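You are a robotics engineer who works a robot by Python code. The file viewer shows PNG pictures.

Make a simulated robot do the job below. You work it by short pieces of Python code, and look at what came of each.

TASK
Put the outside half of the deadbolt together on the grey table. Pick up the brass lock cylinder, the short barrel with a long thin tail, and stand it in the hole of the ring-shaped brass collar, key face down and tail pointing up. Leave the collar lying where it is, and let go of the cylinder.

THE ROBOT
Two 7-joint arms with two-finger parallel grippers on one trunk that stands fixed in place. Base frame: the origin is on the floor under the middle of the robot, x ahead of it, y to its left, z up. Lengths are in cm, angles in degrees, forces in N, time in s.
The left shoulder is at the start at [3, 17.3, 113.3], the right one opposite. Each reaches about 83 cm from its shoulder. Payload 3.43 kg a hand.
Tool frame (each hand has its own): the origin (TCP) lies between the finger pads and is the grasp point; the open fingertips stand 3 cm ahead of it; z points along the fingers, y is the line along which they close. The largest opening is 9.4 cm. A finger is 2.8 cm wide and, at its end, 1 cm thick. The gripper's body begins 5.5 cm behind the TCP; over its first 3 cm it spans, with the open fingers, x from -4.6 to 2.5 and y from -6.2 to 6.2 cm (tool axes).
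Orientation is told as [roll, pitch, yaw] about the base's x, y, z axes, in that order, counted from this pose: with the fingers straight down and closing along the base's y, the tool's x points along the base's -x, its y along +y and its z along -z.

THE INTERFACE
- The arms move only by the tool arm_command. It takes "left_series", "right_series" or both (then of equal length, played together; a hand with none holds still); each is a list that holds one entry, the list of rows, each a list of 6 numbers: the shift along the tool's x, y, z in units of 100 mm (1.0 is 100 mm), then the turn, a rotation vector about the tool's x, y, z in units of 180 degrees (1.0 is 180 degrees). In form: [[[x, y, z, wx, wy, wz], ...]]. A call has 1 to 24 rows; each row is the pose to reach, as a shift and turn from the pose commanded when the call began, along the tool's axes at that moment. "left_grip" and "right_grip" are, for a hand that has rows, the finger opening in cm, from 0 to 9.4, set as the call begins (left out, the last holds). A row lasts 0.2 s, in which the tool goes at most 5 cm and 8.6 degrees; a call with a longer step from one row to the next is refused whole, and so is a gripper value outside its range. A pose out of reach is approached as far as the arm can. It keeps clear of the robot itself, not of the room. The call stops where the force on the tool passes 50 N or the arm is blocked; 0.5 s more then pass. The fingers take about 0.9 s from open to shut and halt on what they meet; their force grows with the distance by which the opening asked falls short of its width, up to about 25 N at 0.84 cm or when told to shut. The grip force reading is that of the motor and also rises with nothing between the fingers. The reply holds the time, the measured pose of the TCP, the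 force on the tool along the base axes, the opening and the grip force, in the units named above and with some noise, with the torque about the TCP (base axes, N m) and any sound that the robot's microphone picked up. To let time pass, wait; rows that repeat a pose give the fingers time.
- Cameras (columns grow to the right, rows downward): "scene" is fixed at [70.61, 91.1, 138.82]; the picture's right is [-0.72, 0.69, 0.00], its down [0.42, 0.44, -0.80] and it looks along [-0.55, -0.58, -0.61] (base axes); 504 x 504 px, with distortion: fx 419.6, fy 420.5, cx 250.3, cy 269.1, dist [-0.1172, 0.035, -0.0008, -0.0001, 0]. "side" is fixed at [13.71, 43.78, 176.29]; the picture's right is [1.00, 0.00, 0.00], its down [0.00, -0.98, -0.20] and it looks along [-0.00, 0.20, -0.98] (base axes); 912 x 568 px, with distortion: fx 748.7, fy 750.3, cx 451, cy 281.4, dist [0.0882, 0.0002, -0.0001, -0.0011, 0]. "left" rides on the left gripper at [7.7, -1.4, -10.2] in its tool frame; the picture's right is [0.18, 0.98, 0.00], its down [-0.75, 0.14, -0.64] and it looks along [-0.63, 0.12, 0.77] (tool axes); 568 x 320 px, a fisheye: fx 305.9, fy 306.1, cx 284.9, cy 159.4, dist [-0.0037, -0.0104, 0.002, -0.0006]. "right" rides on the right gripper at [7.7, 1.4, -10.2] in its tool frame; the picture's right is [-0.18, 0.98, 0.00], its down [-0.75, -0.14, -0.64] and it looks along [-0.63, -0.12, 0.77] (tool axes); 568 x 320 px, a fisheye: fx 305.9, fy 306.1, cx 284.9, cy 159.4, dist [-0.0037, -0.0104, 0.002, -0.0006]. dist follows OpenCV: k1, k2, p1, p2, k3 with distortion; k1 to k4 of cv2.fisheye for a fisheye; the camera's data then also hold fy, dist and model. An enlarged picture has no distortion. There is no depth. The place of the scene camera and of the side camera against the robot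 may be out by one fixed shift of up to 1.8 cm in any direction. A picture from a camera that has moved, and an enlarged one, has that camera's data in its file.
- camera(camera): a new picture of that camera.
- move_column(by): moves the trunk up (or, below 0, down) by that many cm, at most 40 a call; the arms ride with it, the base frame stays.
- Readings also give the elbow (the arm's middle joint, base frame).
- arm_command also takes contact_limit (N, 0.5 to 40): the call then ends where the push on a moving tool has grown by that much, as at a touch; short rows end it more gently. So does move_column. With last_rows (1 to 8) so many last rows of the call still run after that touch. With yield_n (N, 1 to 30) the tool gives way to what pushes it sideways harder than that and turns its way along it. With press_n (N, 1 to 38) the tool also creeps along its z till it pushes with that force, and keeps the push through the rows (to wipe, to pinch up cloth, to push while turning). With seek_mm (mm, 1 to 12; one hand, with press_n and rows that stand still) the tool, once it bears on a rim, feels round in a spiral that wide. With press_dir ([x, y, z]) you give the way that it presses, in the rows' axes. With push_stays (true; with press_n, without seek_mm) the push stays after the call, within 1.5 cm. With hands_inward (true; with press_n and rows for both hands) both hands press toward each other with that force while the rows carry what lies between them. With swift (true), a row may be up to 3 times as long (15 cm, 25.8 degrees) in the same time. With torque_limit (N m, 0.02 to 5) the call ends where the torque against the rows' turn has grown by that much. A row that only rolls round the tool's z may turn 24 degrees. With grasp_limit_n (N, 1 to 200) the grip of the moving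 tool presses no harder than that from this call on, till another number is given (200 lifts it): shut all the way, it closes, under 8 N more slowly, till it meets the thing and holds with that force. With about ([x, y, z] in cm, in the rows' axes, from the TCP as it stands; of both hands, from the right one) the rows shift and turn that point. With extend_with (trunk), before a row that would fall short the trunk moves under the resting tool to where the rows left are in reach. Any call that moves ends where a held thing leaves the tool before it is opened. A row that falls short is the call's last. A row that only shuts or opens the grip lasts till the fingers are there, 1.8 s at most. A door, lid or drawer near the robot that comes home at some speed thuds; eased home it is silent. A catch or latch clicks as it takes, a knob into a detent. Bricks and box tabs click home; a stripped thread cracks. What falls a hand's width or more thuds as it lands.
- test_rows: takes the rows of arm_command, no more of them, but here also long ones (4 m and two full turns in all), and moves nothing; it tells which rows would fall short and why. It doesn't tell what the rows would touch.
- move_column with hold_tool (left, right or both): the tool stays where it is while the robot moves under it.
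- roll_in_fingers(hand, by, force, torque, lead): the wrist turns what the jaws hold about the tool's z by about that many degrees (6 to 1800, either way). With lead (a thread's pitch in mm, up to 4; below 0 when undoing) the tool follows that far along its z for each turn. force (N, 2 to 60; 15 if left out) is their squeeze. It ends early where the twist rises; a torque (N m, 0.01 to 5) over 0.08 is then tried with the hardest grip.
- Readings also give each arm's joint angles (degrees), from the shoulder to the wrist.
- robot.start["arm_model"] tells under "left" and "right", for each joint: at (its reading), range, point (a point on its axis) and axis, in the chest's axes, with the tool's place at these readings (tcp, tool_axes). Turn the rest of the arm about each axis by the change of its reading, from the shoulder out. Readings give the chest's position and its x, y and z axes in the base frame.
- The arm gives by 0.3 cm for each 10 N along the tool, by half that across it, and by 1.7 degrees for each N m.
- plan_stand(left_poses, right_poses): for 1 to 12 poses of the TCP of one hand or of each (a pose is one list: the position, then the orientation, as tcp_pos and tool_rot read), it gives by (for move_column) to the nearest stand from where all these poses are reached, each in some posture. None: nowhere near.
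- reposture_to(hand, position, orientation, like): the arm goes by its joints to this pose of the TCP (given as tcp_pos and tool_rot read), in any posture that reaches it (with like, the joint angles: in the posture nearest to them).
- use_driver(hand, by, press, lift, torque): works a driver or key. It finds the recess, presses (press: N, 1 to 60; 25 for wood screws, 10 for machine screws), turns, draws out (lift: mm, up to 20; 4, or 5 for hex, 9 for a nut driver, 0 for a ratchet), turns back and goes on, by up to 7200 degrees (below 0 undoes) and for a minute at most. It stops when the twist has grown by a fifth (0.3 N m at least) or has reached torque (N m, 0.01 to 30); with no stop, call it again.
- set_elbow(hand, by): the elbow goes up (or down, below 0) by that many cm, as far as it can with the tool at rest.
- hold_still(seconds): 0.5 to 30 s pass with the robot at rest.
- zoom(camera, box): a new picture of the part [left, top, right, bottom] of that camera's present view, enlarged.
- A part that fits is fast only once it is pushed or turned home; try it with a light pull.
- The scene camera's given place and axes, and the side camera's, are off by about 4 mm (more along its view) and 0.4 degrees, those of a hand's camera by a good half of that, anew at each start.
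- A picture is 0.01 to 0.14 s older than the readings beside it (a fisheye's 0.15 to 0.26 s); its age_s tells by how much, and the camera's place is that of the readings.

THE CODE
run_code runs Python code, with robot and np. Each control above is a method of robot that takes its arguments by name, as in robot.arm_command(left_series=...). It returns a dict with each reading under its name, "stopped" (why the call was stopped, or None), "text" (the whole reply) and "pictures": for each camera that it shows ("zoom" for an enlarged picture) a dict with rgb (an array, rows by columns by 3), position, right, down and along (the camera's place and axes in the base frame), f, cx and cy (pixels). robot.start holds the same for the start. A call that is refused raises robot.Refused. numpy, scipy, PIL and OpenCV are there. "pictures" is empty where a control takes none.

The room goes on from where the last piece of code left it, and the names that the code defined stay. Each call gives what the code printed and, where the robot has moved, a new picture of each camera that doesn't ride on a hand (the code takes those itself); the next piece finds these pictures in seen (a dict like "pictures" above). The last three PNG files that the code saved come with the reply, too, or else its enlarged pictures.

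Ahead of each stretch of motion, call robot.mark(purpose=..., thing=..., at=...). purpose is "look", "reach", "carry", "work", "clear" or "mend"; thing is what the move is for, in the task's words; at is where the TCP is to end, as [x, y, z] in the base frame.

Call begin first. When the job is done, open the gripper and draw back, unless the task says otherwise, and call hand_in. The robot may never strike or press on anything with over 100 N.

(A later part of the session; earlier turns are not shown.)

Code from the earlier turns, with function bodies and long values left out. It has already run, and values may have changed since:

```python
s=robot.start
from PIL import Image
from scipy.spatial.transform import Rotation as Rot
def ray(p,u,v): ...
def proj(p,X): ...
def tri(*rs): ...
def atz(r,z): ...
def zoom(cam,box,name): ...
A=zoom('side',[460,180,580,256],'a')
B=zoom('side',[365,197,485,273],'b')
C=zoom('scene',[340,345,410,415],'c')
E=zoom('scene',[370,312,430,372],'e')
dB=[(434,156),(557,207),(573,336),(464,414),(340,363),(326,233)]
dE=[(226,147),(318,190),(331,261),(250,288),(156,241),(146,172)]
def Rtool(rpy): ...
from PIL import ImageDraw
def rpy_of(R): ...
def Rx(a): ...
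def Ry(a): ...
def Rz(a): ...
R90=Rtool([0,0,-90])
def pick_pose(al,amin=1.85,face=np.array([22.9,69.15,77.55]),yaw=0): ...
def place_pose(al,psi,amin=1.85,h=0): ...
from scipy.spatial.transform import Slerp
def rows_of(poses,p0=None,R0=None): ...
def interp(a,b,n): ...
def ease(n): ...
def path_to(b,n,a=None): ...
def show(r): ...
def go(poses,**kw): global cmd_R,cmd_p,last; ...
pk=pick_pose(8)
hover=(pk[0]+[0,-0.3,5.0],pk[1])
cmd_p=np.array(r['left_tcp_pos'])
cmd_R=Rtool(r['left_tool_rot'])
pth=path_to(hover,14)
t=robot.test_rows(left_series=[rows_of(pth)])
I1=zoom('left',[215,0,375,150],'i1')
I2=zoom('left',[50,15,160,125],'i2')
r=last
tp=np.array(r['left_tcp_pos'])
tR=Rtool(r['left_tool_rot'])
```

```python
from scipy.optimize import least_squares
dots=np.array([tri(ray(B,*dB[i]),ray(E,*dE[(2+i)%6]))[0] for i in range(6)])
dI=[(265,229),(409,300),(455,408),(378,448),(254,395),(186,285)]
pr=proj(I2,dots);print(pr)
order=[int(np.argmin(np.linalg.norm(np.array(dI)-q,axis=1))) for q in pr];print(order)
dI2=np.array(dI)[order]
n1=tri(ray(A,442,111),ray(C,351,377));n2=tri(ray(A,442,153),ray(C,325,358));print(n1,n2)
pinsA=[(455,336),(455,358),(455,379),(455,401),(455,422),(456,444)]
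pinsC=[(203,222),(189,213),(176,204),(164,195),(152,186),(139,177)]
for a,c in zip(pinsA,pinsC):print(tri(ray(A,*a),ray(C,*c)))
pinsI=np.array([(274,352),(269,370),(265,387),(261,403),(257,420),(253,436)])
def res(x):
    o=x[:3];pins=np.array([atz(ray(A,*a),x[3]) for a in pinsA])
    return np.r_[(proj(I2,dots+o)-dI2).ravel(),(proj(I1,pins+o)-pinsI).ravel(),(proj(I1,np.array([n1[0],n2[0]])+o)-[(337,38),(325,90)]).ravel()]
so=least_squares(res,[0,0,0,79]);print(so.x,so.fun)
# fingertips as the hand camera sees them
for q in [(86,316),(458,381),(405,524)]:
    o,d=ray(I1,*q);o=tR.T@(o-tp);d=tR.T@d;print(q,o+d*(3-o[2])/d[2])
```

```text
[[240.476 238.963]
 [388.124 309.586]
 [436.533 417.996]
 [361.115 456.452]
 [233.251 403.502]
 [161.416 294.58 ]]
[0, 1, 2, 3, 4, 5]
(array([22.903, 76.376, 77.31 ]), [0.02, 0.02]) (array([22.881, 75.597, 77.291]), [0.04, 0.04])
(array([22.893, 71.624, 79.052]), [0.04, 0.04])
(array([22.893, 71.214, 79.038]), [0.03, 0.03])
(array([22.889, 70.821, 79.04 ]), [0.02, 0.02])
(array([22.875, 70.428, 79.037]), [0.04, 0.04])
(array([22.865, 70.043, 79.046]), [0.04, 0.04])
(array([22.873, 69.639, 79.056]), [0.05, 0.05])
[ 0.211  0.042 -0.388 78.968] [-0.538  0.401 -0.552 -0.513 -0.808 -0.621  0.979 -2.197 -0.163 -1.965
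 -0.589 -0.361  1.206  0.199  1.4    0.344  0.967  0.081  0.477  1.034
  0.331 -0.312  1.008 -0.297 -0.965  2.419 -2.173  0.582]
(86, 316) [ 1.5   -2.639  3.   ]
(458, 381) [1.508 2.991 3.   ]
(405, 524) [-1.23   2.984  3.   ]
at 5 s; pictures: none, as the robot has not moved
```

```python
def overlay(p,pts,name,sc=2,col='red',r=1.5,im=None):
    if im is None: im=Image.fromarray(p['rgb']).resize((p['rgb'].shape[1]*sc,p['rgb'].shape[0]*sc),Image.LANCZOS)
    d=ImageDraw.Draw(im)
    for u,v in (proj(p,pts)+.5)*sc-.5: d.ellipse([u-r,v-r,u+r,v+r],fill=col)
    im.save(name+'.png');return im
def circ(c,n,r,k=60):
    n=np.array(n,float);n/=np.linalg.norm(n);a=np.cross(n,[1,0.01,0.02]);a/=np.linalg.norm(a);b=np.cross(n,a)
    t=np.linspace(0,2*np.pi,k,endpoint=False);return c+r*(np.outer(np.cos(t),a)+np.outer(np.sin(t),b))
off=np.array([0.04,-0.1,-0.39])
I4=zoom('scene',[345,355,395,405],'i4')
fp=[tp+tR@[sx,y,z] for sx in(-1.4,1.4) for y in(2.8,3.8) for z in np.linspace(0,3,10)]+[tp+tR@[sx,3.8,3] for sx in np.linspace(-1.4,1.4,10)]
im=overlay(I4,np.array(fp)-off,'i4')
cyl=np.vstack([circ(np.array([22.9,y,77.55]),[0,1,0],1.45) for y in(69.15,72.2)])
overlay(I4,cyl,'i4',col='cyan',im=im)
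overlay(I1,cyl+so.x[:3],'i1',col='cyan')
overlay(A,cyl,'a',col='cyan',sc=1,r=1)
```

```text
at 5 s; pictures: i4.png, i1.png, a.png
```

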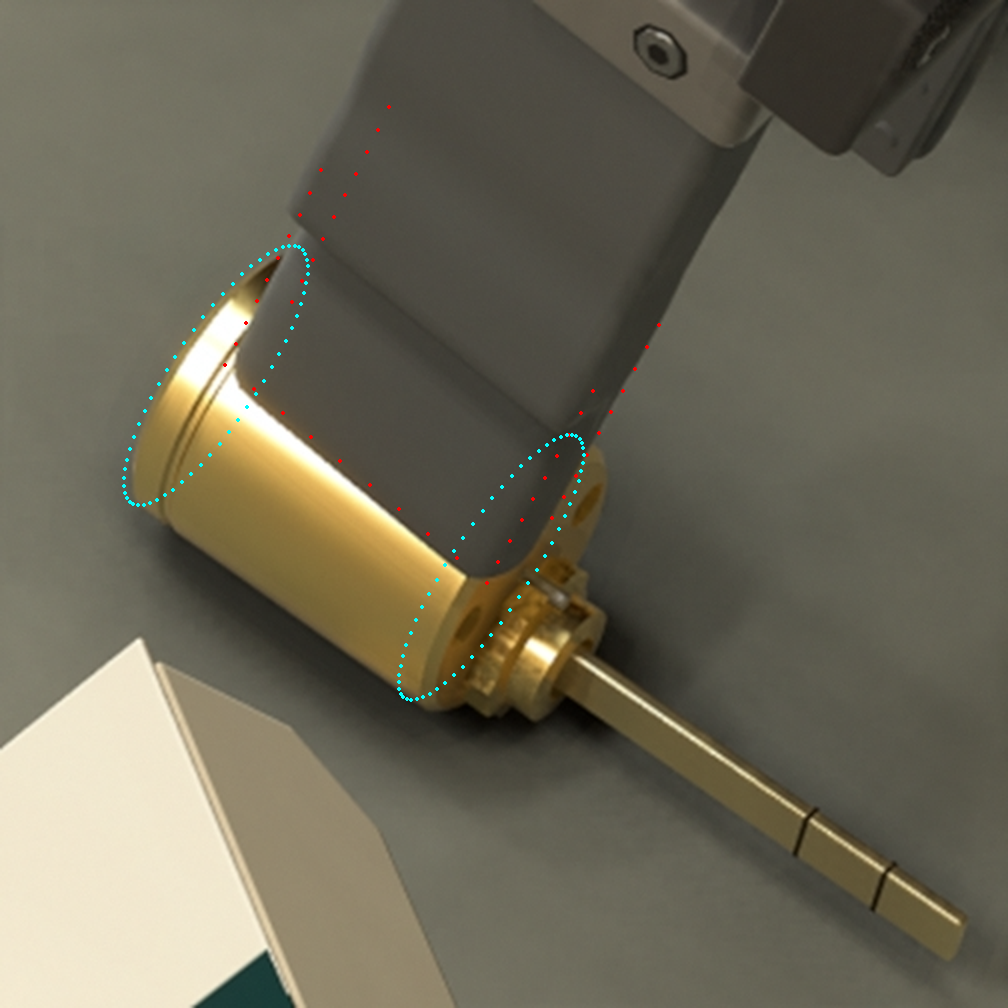

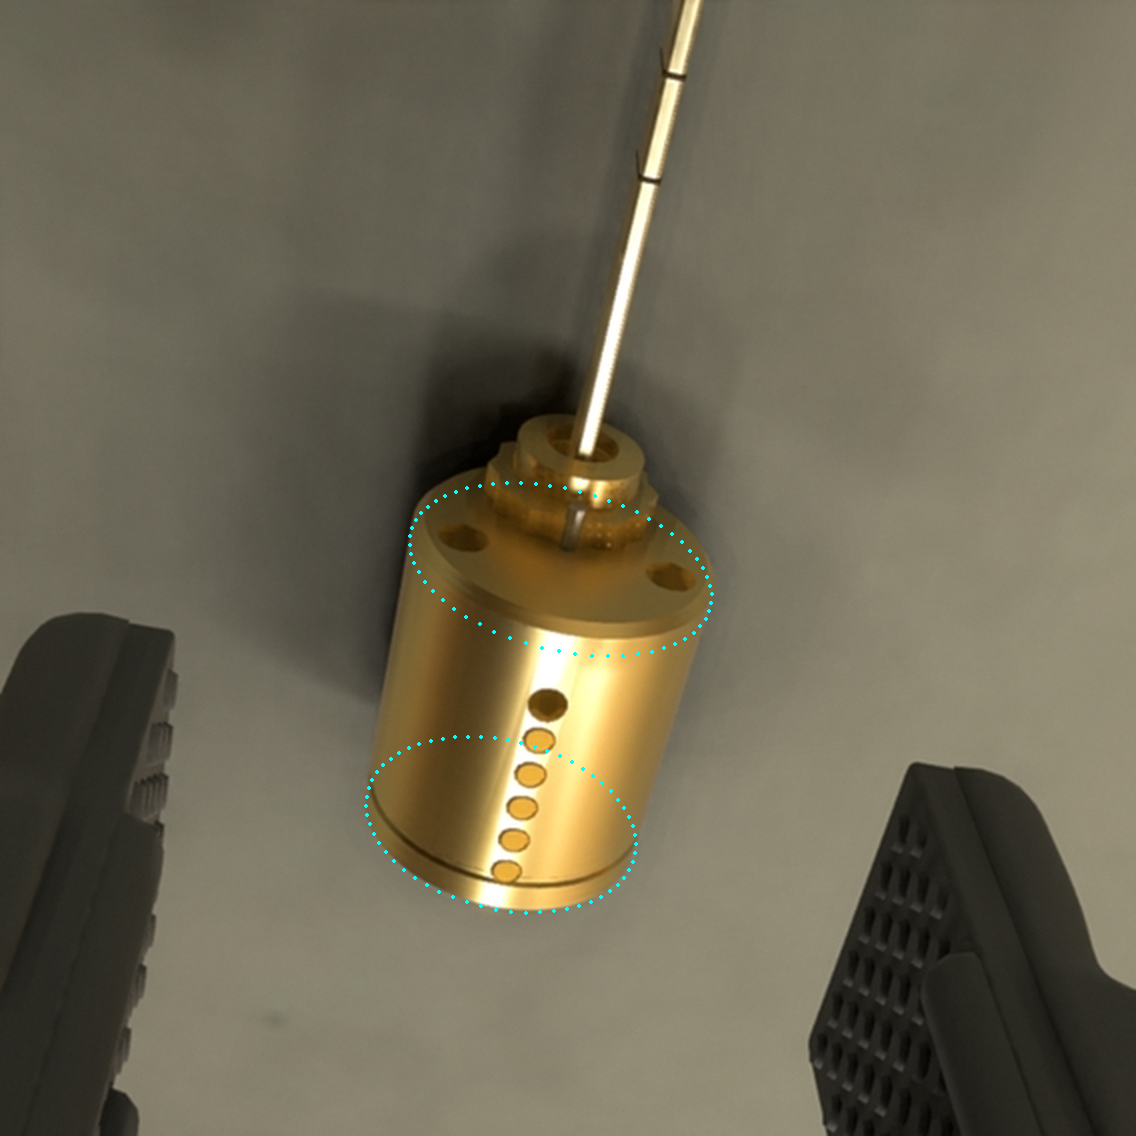

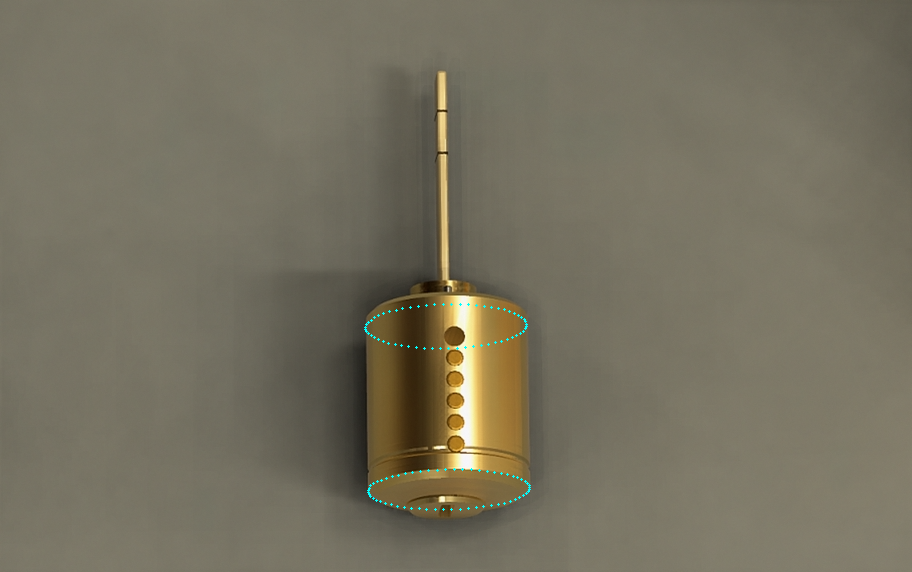

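```python
face=np.array([22.95,69.05,77.16])
pk=pick_pose(8.5,1.8,face)
bias=np.array([0.28,0,0.05])
robot.mark(purpose='reach',thing='brass lock cylinder',at=[float(x) for x in pk[0]])
pth=path_to((pk[0]+bias,pk[1]),8)
t=robot.test_rows(left_series=[rows_of(pth)]);print(pk[0],t['text'])
if 'every row' in t['text']:
    go(pth,contact_limit=8)
    tp=np.array(last['left_tcp_pos']);tR=Rtool(last['left_tool_rot'])
    J1=zoom('left',[205,0,385,180],'j1')
    J2=zoom('scene',[340,350,400,410],'j2')
    cyl=np.vstack([circ(np.array([22.9,y,77.55]),[0,1,0],1.45) for y in(69.15,72.4)])
    overlay(J1,cyl+so.x[:3],'j1',col='cyan')
```

```text
[22.95  72.678 79.234] every row is in reach
{'stopped': None, 'time': 8.0, 'left_tcp_pos': [23.03, 72.68, 79.37], 'left_tool_rot': [0.0, -8.1, -90.2], 'left_wrist_force': [-0.6, 0.5, -0.2], 'left_torque': [0.01, 0.01, -0.01], 'left_gripper_width': 5.48, 'left_finger_force': 0.1, 'left_joint angles': [72.0, 57.4, 7.3, 32.1, -10.6, 79.6, -157.8], 'left_elbow': [12.47, 48.2, 105.43], "left joints allow a turn about the tool's z of": [20.0, -340.0], 'chest position': [-0.08, 0.03, 101.35]}
cmd [23.23  72.678 79.284] [  0.   -8.5 -90. ]
at 8 s; pictures: scene, side, j2.png, j1.png
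```

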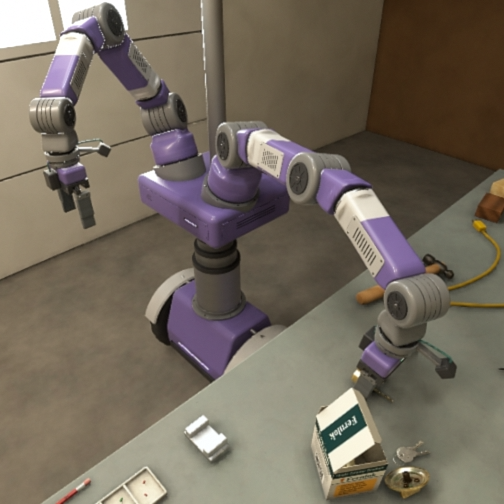

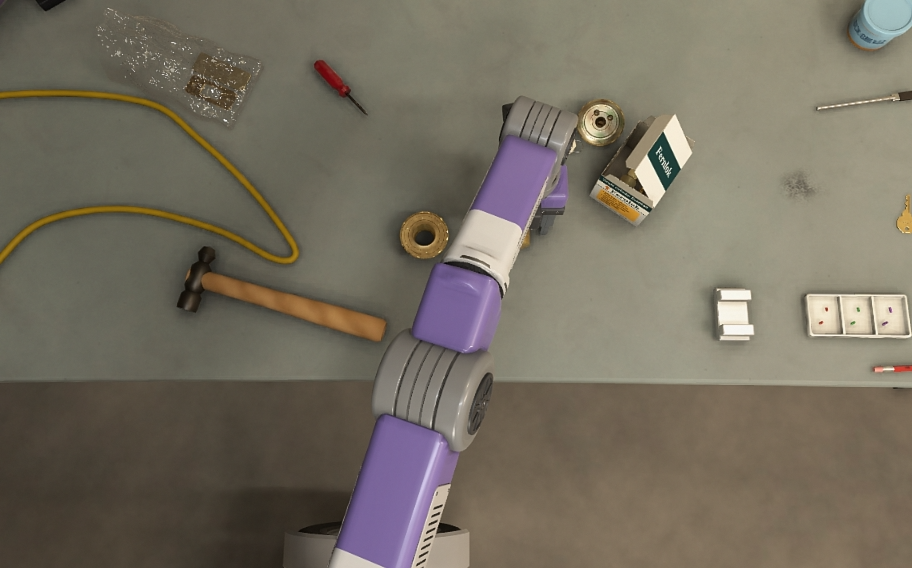

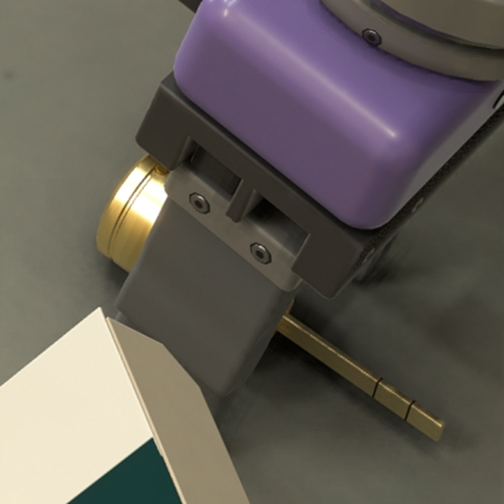

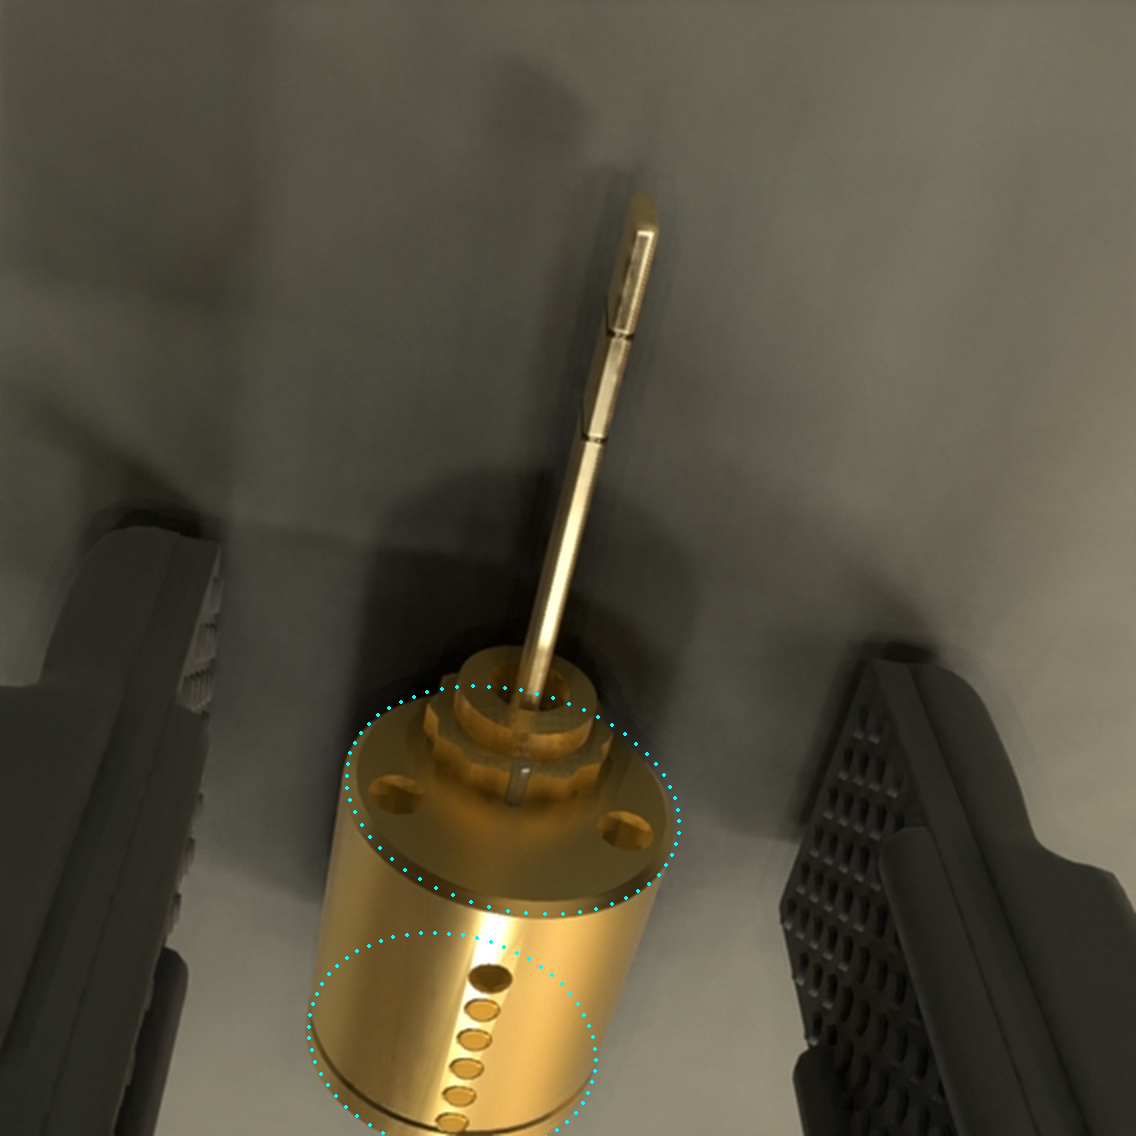

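```python
go([(cmd_p,cmd_R)],left_grip=0)
tp_g=np.array(last['left_tcp_pos']);tR_g=Rtool(last['left_tool_rot'])
K1=zoom('left',[205,30,385,210],'k1')
overlay(K1,cyl+so.x[:3],'k1o',col='cyan')
K2=zoom('scene',[340,350,400,410],'k2')
```

```text
{'stopped': None, 'time': 9.2, 'left_tcp_pos': [23.19, 72.53, 79.27], 'left_tool_rot': [-0.2, -8.3, -90.0], 'left_wrist_force': [0.1, -0.5, -0.4], 'left_mean force': [0.1, 0.06, 0.16], 'left_torque': [0.02, 0.0, 0.02], 'left_gripper_width': 2.88, 'left_finger_force': 25.6, 'left_joint angles': [71.9, 58.1, 7.2, 30.8, -10.7, 80.5, -157.9], 'left_elbow': [12.58, 48.3, 104.99], "left joints allow a turn about the tool's z of": [20.0, -340.0], 'chest position': [-0.08, 0.04, 101.35]}
cmd [23.23  72.678 79.284] [  0.   -8.5 -90. ]
at 9 s; pictures: scene, side, k1.png, k1o.png, k2.png
```

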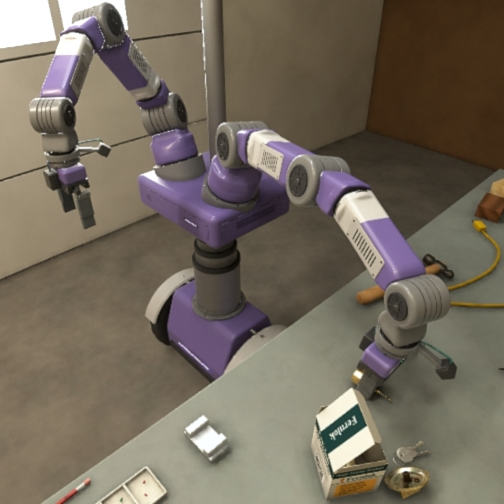

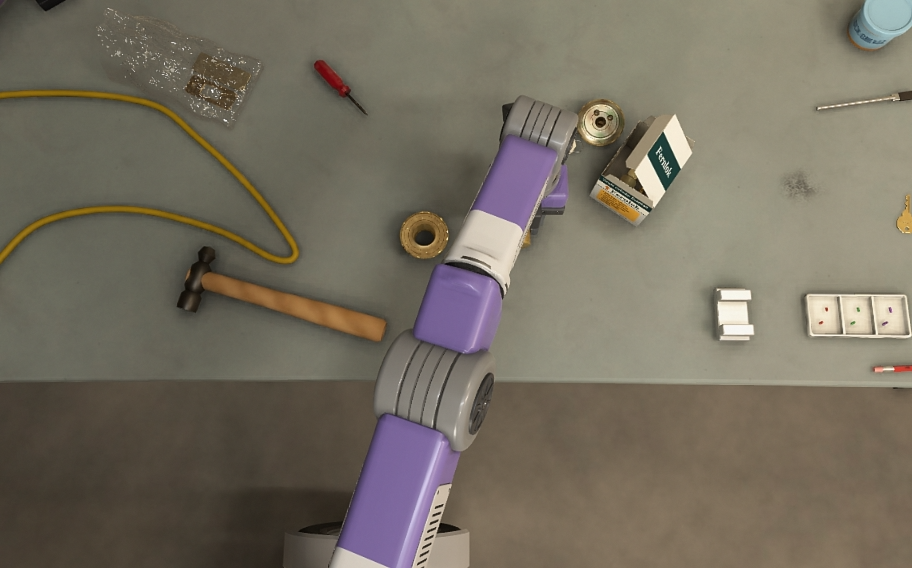

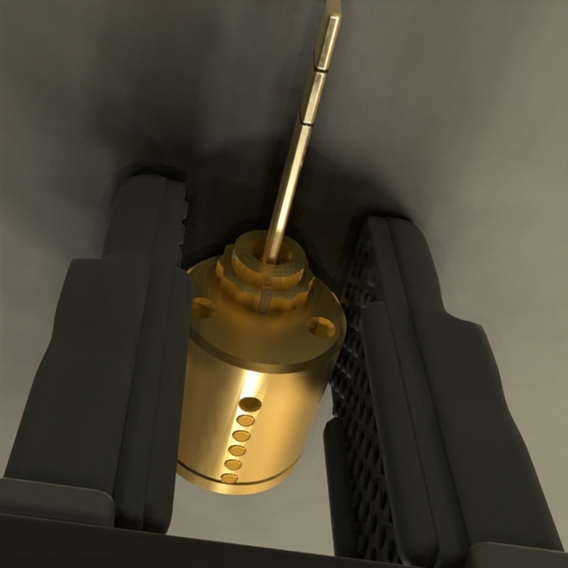

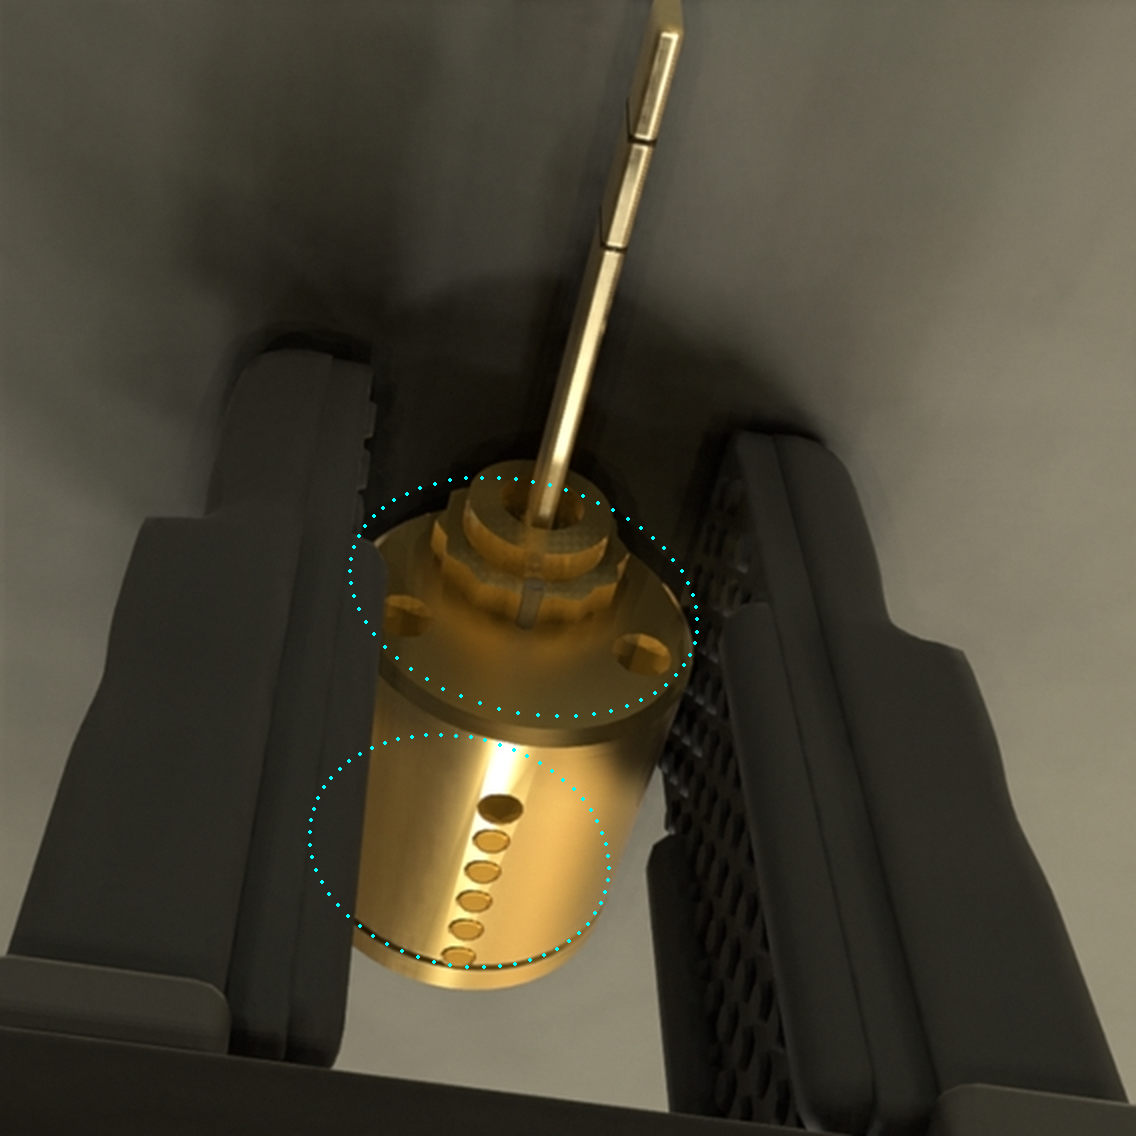

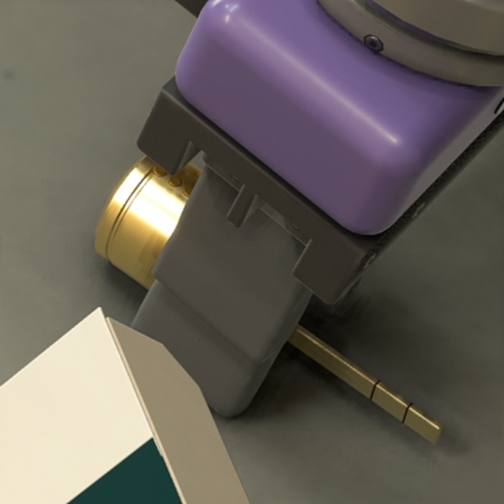

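```python
am=s['arm_model']['left']
def fk(q,chest=np.array([0,0,101.35])):
    R=np.eye(3);t=np.zeros(3);pts=[]
    for a,p,d in zip(am['axis'],am['point'],np.array(q)-am['at']):
        p=np.array(p);pts.append(R@p+t+chest)
        Ri=Rot.from_rotvec(np.array(a)/np.linalg.norm(a)*np.radians(d)).as_matrix()
        t=t+R@(p-Ri@p);R=R@Ri
    return R@am['tcp']+t+chest,R@np.array(am['tool_axes']).T,np.array(pts)
print(fk(last['left_joint angles'])[0])
def ik(q0,p,R):
    def f(q):
        a,b,_=fk(q);return np.r_[a-p,20*Rot.from_matrix(R.T@b).as_rotvec(),0.003*(q-q0)]
    return least_squares(f,q0).x
gp=np.array([22.95,72.65,79.27]);gR=Rx(-8.3)@R90
c_face=gR.T@(face-gp);c_ax=gR.T@np.array([0,1.,0]);print(c_face,c_ax)
collar=np.array([10.039,70.299,78.47])+off;print(collar)
def pose_for(facepos,R): return facepos-R@c_face,R
def carry_path(psi,n=22,h=1.0):
    Rend=Rz(psi)@Rx(90)@gR
    f0=cmd_p+cmd_R@c_face;f1=collar+[0,0,h]
    sl=Slerp([0,1],Rot.from_matrix([cmd_R,Rend]))
    out=[]
    sm=lambda x:(lambda y:y*y*(3-2*y))(np.clip(x,0,1))
    for t in np.arange(1,n+1)/n:
        u=sm((t-0.08)/0.82)
        w=np.clip((t-0.06)/0.86,0,1);w=0.5*w+0.5*sm(w)
        f=f0+(f1-f0)*u;f[2]=f0[2]+(f1[2]-f0[2])*sm(t/0.5)+4.5*(sm(t/0.3)-sm((t-0.68)/0.32))
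        out.append(pose_for(f,sl(w).as_matrix()))
    return out
for psi in (12,20,30):
    pth=carry_path(psi)
    print(psi,robot.test_rows(left_series=[rows_of(pth)])['text'])
    q=np.array(last['left_joint angles']);pR=cmd_R
    for i,(p,R) in enumerate(pth):
        q=ik(q,p,R)
        box=min((p+R@[-4.6,y,-5.5])[2] for y in(-2,2))
        if psi==20 or i%4==1: print(i,p.round(1),(p+R@c_face).round(1),round(box,1),round(np.degrees(Rot.from_matrix(pR.T@R).magnitude()),1),q.round(0),fk(q)[2][3].round(0))
        pR=R
```

```text
[23.077 72.615 79.229]
[-3.258 -0.     2.608] [ 0.99   0.    -0.144]
[10.079 70.199 78.08 ]
12 every row is in reach
1 [23.2 72.6 80.5] [23.2 69.1 78.3] 86.5 1.8 [  72.   54.    7.   36.  -11.   77. -157.] [ 12.  48. 107.]
5 [21.4 72.  85.8] [21.4 69.2 82.7] 90.4 4.9 [  69.   33.    2.   70.  -18.   51. -147.] [ 10.  44. 118.]
9 [17.5 71.  87.5] [17.5 69.6 83.5] 89.6 5.9 [  51.   21.  -21.   98.  -47.   21. -114.] [ 11.  39. 124.]
13 [13.5 69.7 87.7] [13.3 69.9 83.6] 87.0 5.7 [  9.  58. -88. 118. -29. -23. -95.] [ 29.  31. 114.]
17 [10.8 68.6 85.6] [10.4 70.2 81.8] 82.6 4.2 [ 12.  88. -91. 124.   5. -35. -93.] [34. 27. 99.]
21 [10.5 68.1 82.7] [10.1 70.2 79.1] 78.9 0.0 [ 13. 102. -90. 121.  21. -32. -92.] [33. 25. 91.]
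20 every row is in reach
0 [23.2 72.7 79.6] [23.2 69.1 77.5] 85.7 0.0 [  72.   59.    7.   29.  -11.   82. -158.] [ 13.  48. 105.]
1 [23.2 72.6 80.5] [23.2 69.1 78.3] 86.5 1.8 [  72.   54.    7.   36.  -11.   78. -157.] [ 12.  48. 107.]
2 [23.  72.5 81.9] [23.1 69.1 79.5] 87.6 3.3 [  71.   49.    6.   45.  -12.   72. -154.] [ 12.  47. 110.]
3 [22.6 72.4 83.3] [22.7 69.1 80.7] 88.8 3.9 [  71.   43.    5.   53.  -14.   66. -152.] [ 11.  46. 113.]
4 [22.1 72.2 84.7] [22.1 69.2 81.8] 89.7 4.5 [  70.   38.    3.   61.  -16.   59. -149.] [ 11.  45. 116.]
5 [21.4 72.  85.8] [21.4 69.2 82.7] 90.3 4.9 [  68.   34.    1.   69.  -19.   53. -145.] [ 11.  44. 118.]
6 [20.5 71.8 86.4] [20.5 69.3 83. ] 90.4 5.3 [  66.   30.   -2.   76.  -23.   45. -140.] [ 11.  43. 120.]
7 [19.6 71.5 86.8] [19.6 69.4 83.2] 90.2 5.6 [  62.   26.   -6.   84.  -28.   38. -133.] [ 11.  41. 122.]
8 [18.6 71.3 87.2] [18.6 69.5 83.4] 90.0 5.9 [  57.   24.  -12.   90.  -37.   31. -123.] [ 11.  40. 123.]
9 [17.6 71.  87.5] [17.5 69.6 83.5] 89.5 6.0 [  50.   22.  -21.   96.  -48.   25. -109.] [ 12.  39. 124.]
10 [16.5 70.7 87.6] [16.4 69.7 83.6] 89.0 6.1 [ 40.  23. -33. 102. -65.  20. -89.] [ 13.  38. 124.]
11 [15.5 70.3 87.7] [15.3 69.7 83.6] 88.3 6.0 [ 37.  23. -36. 107. -91.  21. -61.] [ 14.  37. 125.]
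12 [14.5 70.  87.7] [14.3 69.8 83.6] 87.7 5.9 [  38.   22.  -34.  111. -110.   27.  -41.] [ 14.  37. 125.]
13 [13.6 69.7 87.7] [13.3 69.9 83.6] 86.9 5.8 [  39.   23.  -32.  115. -121.   35.  -29.] [ 14.  38. 124.]
14 [12.8 69.4 87.7] [12.4 70.  83.6] 86.2 5.5 [  40.   24.  -31.  118. -127.   42.  -20.] [ 14.  38. 124.]
15 [12.  69.1 87.3] [11.6 70.1 83.3] 85.3 5.2 [  41.   27.  -31.  119. -131.   49.  -14.] [ 15.  39. 123.]
16 [11.5 68.9 86.6] [10.9 70.1 82.7] 84.0 4.7 [  41.   30.  -31.  120. -133.   56.   -8.] [ 16.  39. 121.]
17 [11.  68.6 85.6] [10.4 70.2 81.8] 82.6 4.2 [  42.   35.  -30.  120. -133.   62.   -3.] [ 17.  40. 119.]
18 [10.8 68.4 84.6] [10.2 70.2 80.8] 81.2 3.6 [  43.   39.  -30.  119. -133.   66.    1.] [ 18.  41. 117.]
19 [10.8 68.3 83.6] [10.1 70.2 80. ] 79.9 3.0 [  43.   43.  -30.  118. -131.   70.    3.] [ 19.  41. 116.]
20 [10.8 68.2 82.9] [10.1 70.2 79.3] 79.2 0.6 [  43.   44.  -29.  117. -131.   71.    4.] [ 20.  42. 115.]
21 [10.8 68.2 82.7] [10.1 70.2 79.1] 78.9 0.0 [  43.   45.  -29.  117. -131.   71.    4.] [ 20.  42. 115.]
30 every row is in reach
1 [23.2 72.6 80.5] [23.2 69.1 78.3] 86.5 1.9 [  72.   54.    7.   36.  -11.   78. -156.] [ 12.  48. 107.]
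5 [21.3 72.  85.8] [21.4 69.2 82.7] 90.3 5.0 [  67.   34.    0.   68.  -19.   54. -143.] [ 11.  44. 118.]
9 [17.6 71.  87.4] [17.5 69.6 83.5] 89.5 6.1 [  49.   24.  -20.   94.  -49.   31. -106.] [ 13.  39. 123.]
13 [13.7 69.8 87.7] [13.3 69.9 83.6] 86.9 5.9 [  33.   27.  -38.  110. -103.   36.  -38.] [ 16.  37. 123.]
17 [11.3 68.8 85.6] [10.4 70.2 81.8] 82.6 4.3 [  34.   39.  -38.  114. -116.   56.   -9.] [ 21.  39. 118.]
21 [11.1 68.4 82.7] [10.1 70.2 79.1] 78.9 0.0 [  35.   49.  -37.  110. -113.   64.   -1.] [ 23.  40. 113.]
at 9 s; pictures: scene, side
```

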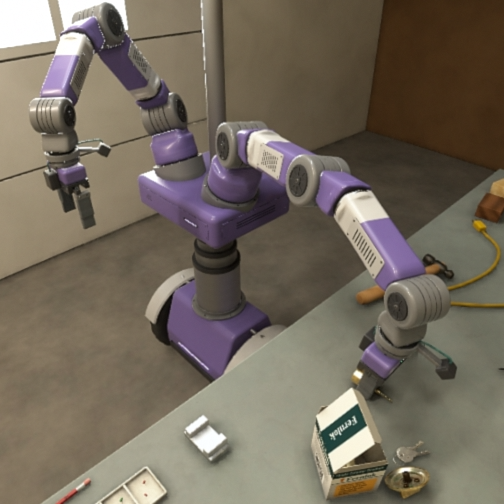

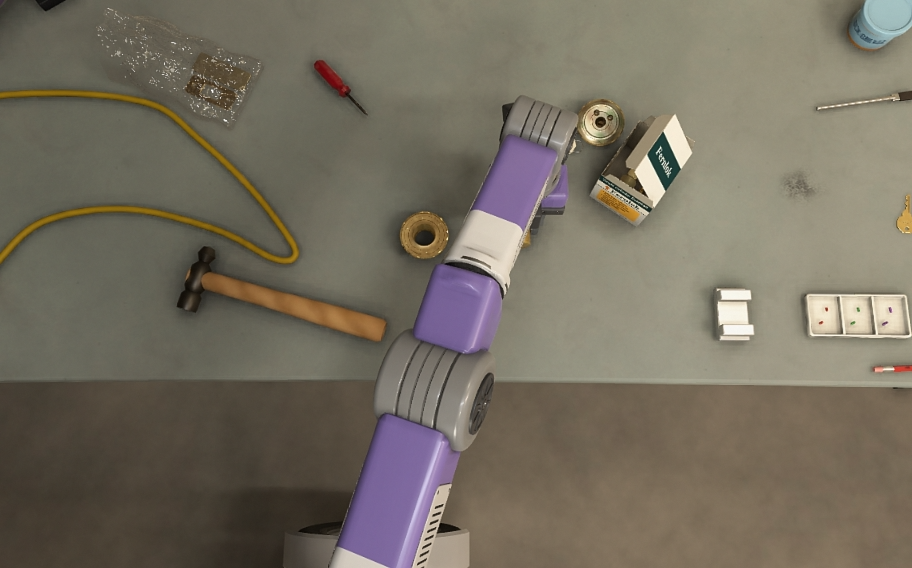

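```python
pth=carry_path(27,n=22,h=1.1)
t=robot.test_rows(left_series=[rows_of(pth)]);print(t['text'])
robot.mark(purpose='carry',thing='brass lock cylinder',at=[float(x) for x in pth[-1][0]])
if 'every row' in t['text']:
    go(pth)
    M1=zoom('left',[205,30,385,210],'m1')
    M2=zoom('scene',[365,295,435,365],'m2')
    M3=zoom('side',[365,190,485,266],'m3')
```

```text
every row is in reach
{'stopped': None, 'time': 13.9, 'left_tcp_pos': [10.95, 68.32, 82.69], 'left_tool_rot': [0.6, 81.7, -62.5], 'left_wrist_force': [-0.1, 0.1, -1.3], 'left_torque': [-0.03, 0.02, -0.03], 'left_gripper_width': 2.88, 'left_finger_force': 25.2, 'left_joint angles': [31.3, 51.4, -43.1, 112.8, -116.3, 60.1, 4.5], 'left_elbow': [24.48, 38.8, 112.84], "left joints allow a turn about the tool's z of": [260.0, -180.0], 'chest position': [-0.07, 0.05, 101.35]}
cmd [11.037 68.319 82.78 ] [  0.   81.7 -63. ]
at 14 s; pictures: scene, side, m1.png, m2.png, m3.png
```

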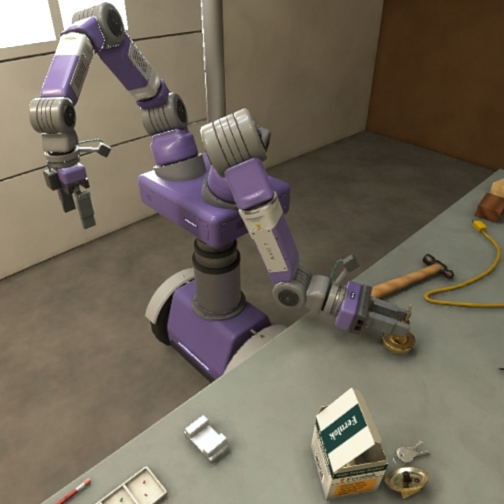

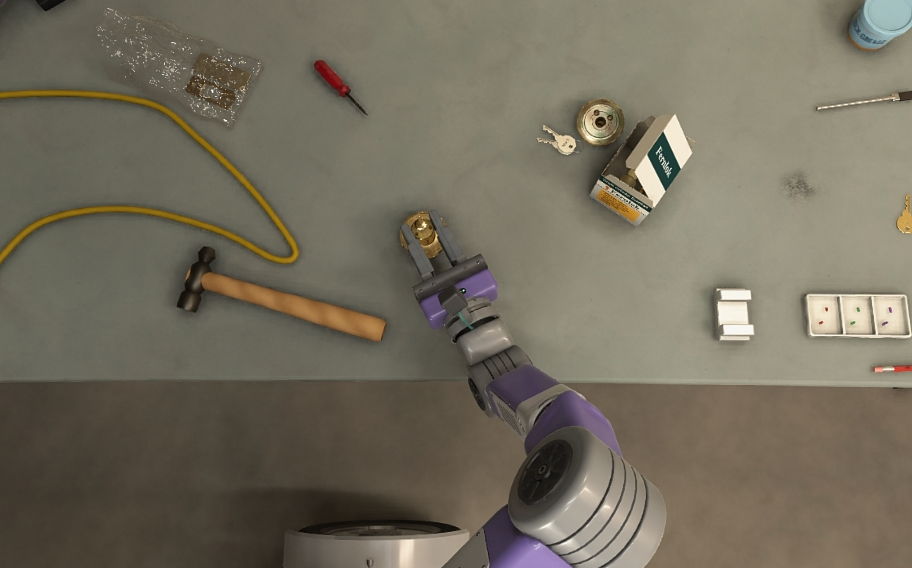

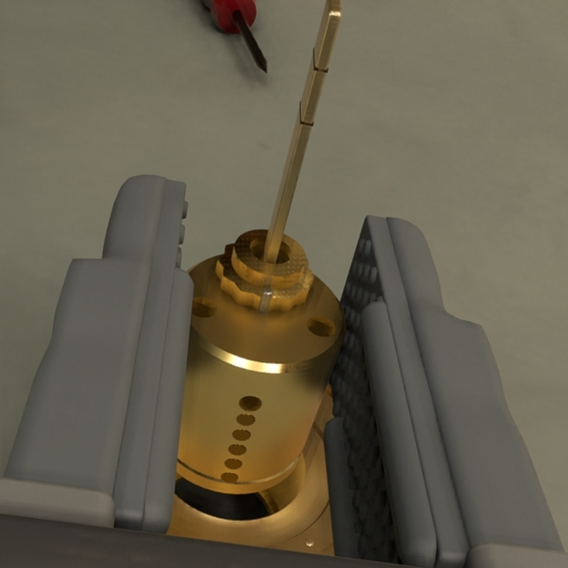

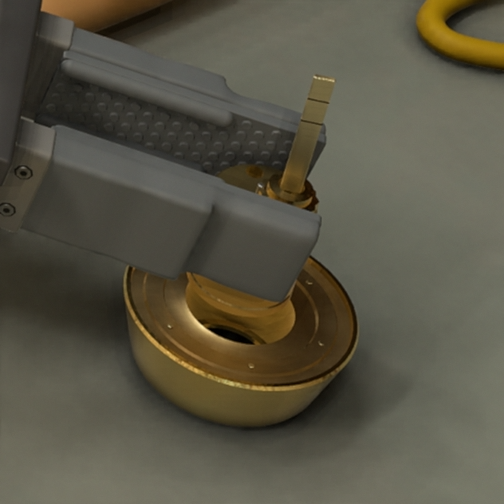

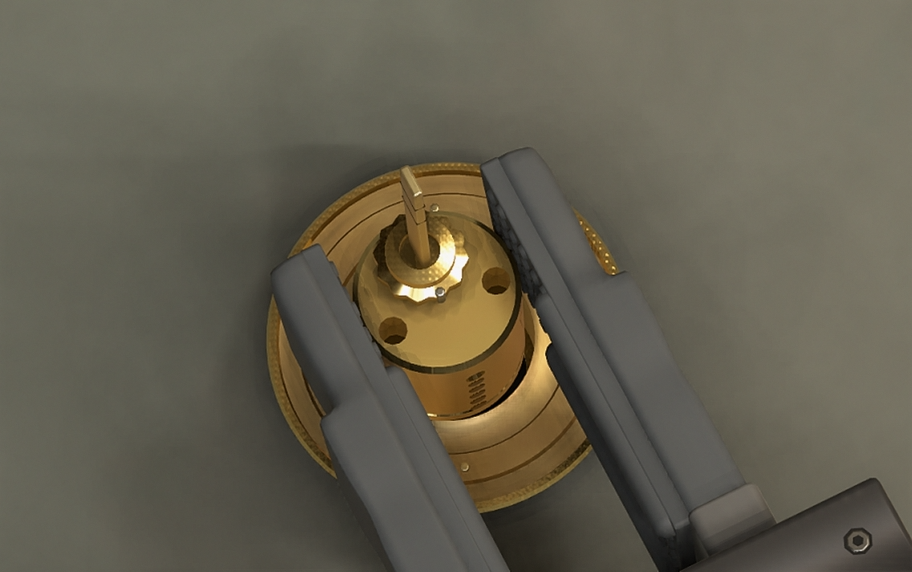

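```python
tip=tri(ray(M3,411,181),ray(M2,323,77));print('tip',tip)
hole=tri(ray(M3,393,330),ray(M2,255,173));print('screwhole',hole)
zr=hole[0][2]
h2=atz(ray(M3,496,281),zr);print(h2,(h2+hole[0])/2)
cc=atz(ray(M3,438,290),zr-0.1);print('rear centre',cc)
print('plug',atz(ray(M3,420,252),zr+0.6))
colF=np.array([10.039,70.299,78.47])
ring=circ(colF,[0,0,1],1.53)
def cylpts(c): return np.vstack([circ(np.array([c[0],c[1],z]),[0,0,1],1.45) for z in(zr-0.1,zr-3.35)])
for p,n in((M3,'m3o'),(M2,'m2o')):
    im=overlay(p,np.vstack([ring,dots]),n,r=1.2)
    overlay(p,cylpts(cc),n,col='cyan',im=im,r=1.2)
M4=zoom('left',[240,130,340,230],'m4')
```

```text
tip (array([ 9.737, 70.545, 87.202]), [0.05, 0.05])
screwhole (array([ 9.225, 69.346, 82.442]), [0.02, 0.02])
[10.976 70.24  82.442] [10.1   69.793 82.442]
rear centre [ 9.975 70.106 82.342]
plug [ 9.689 70.583 83.042]
at 14 s; pictures: m3o.png, m2o.png, m4.png
```

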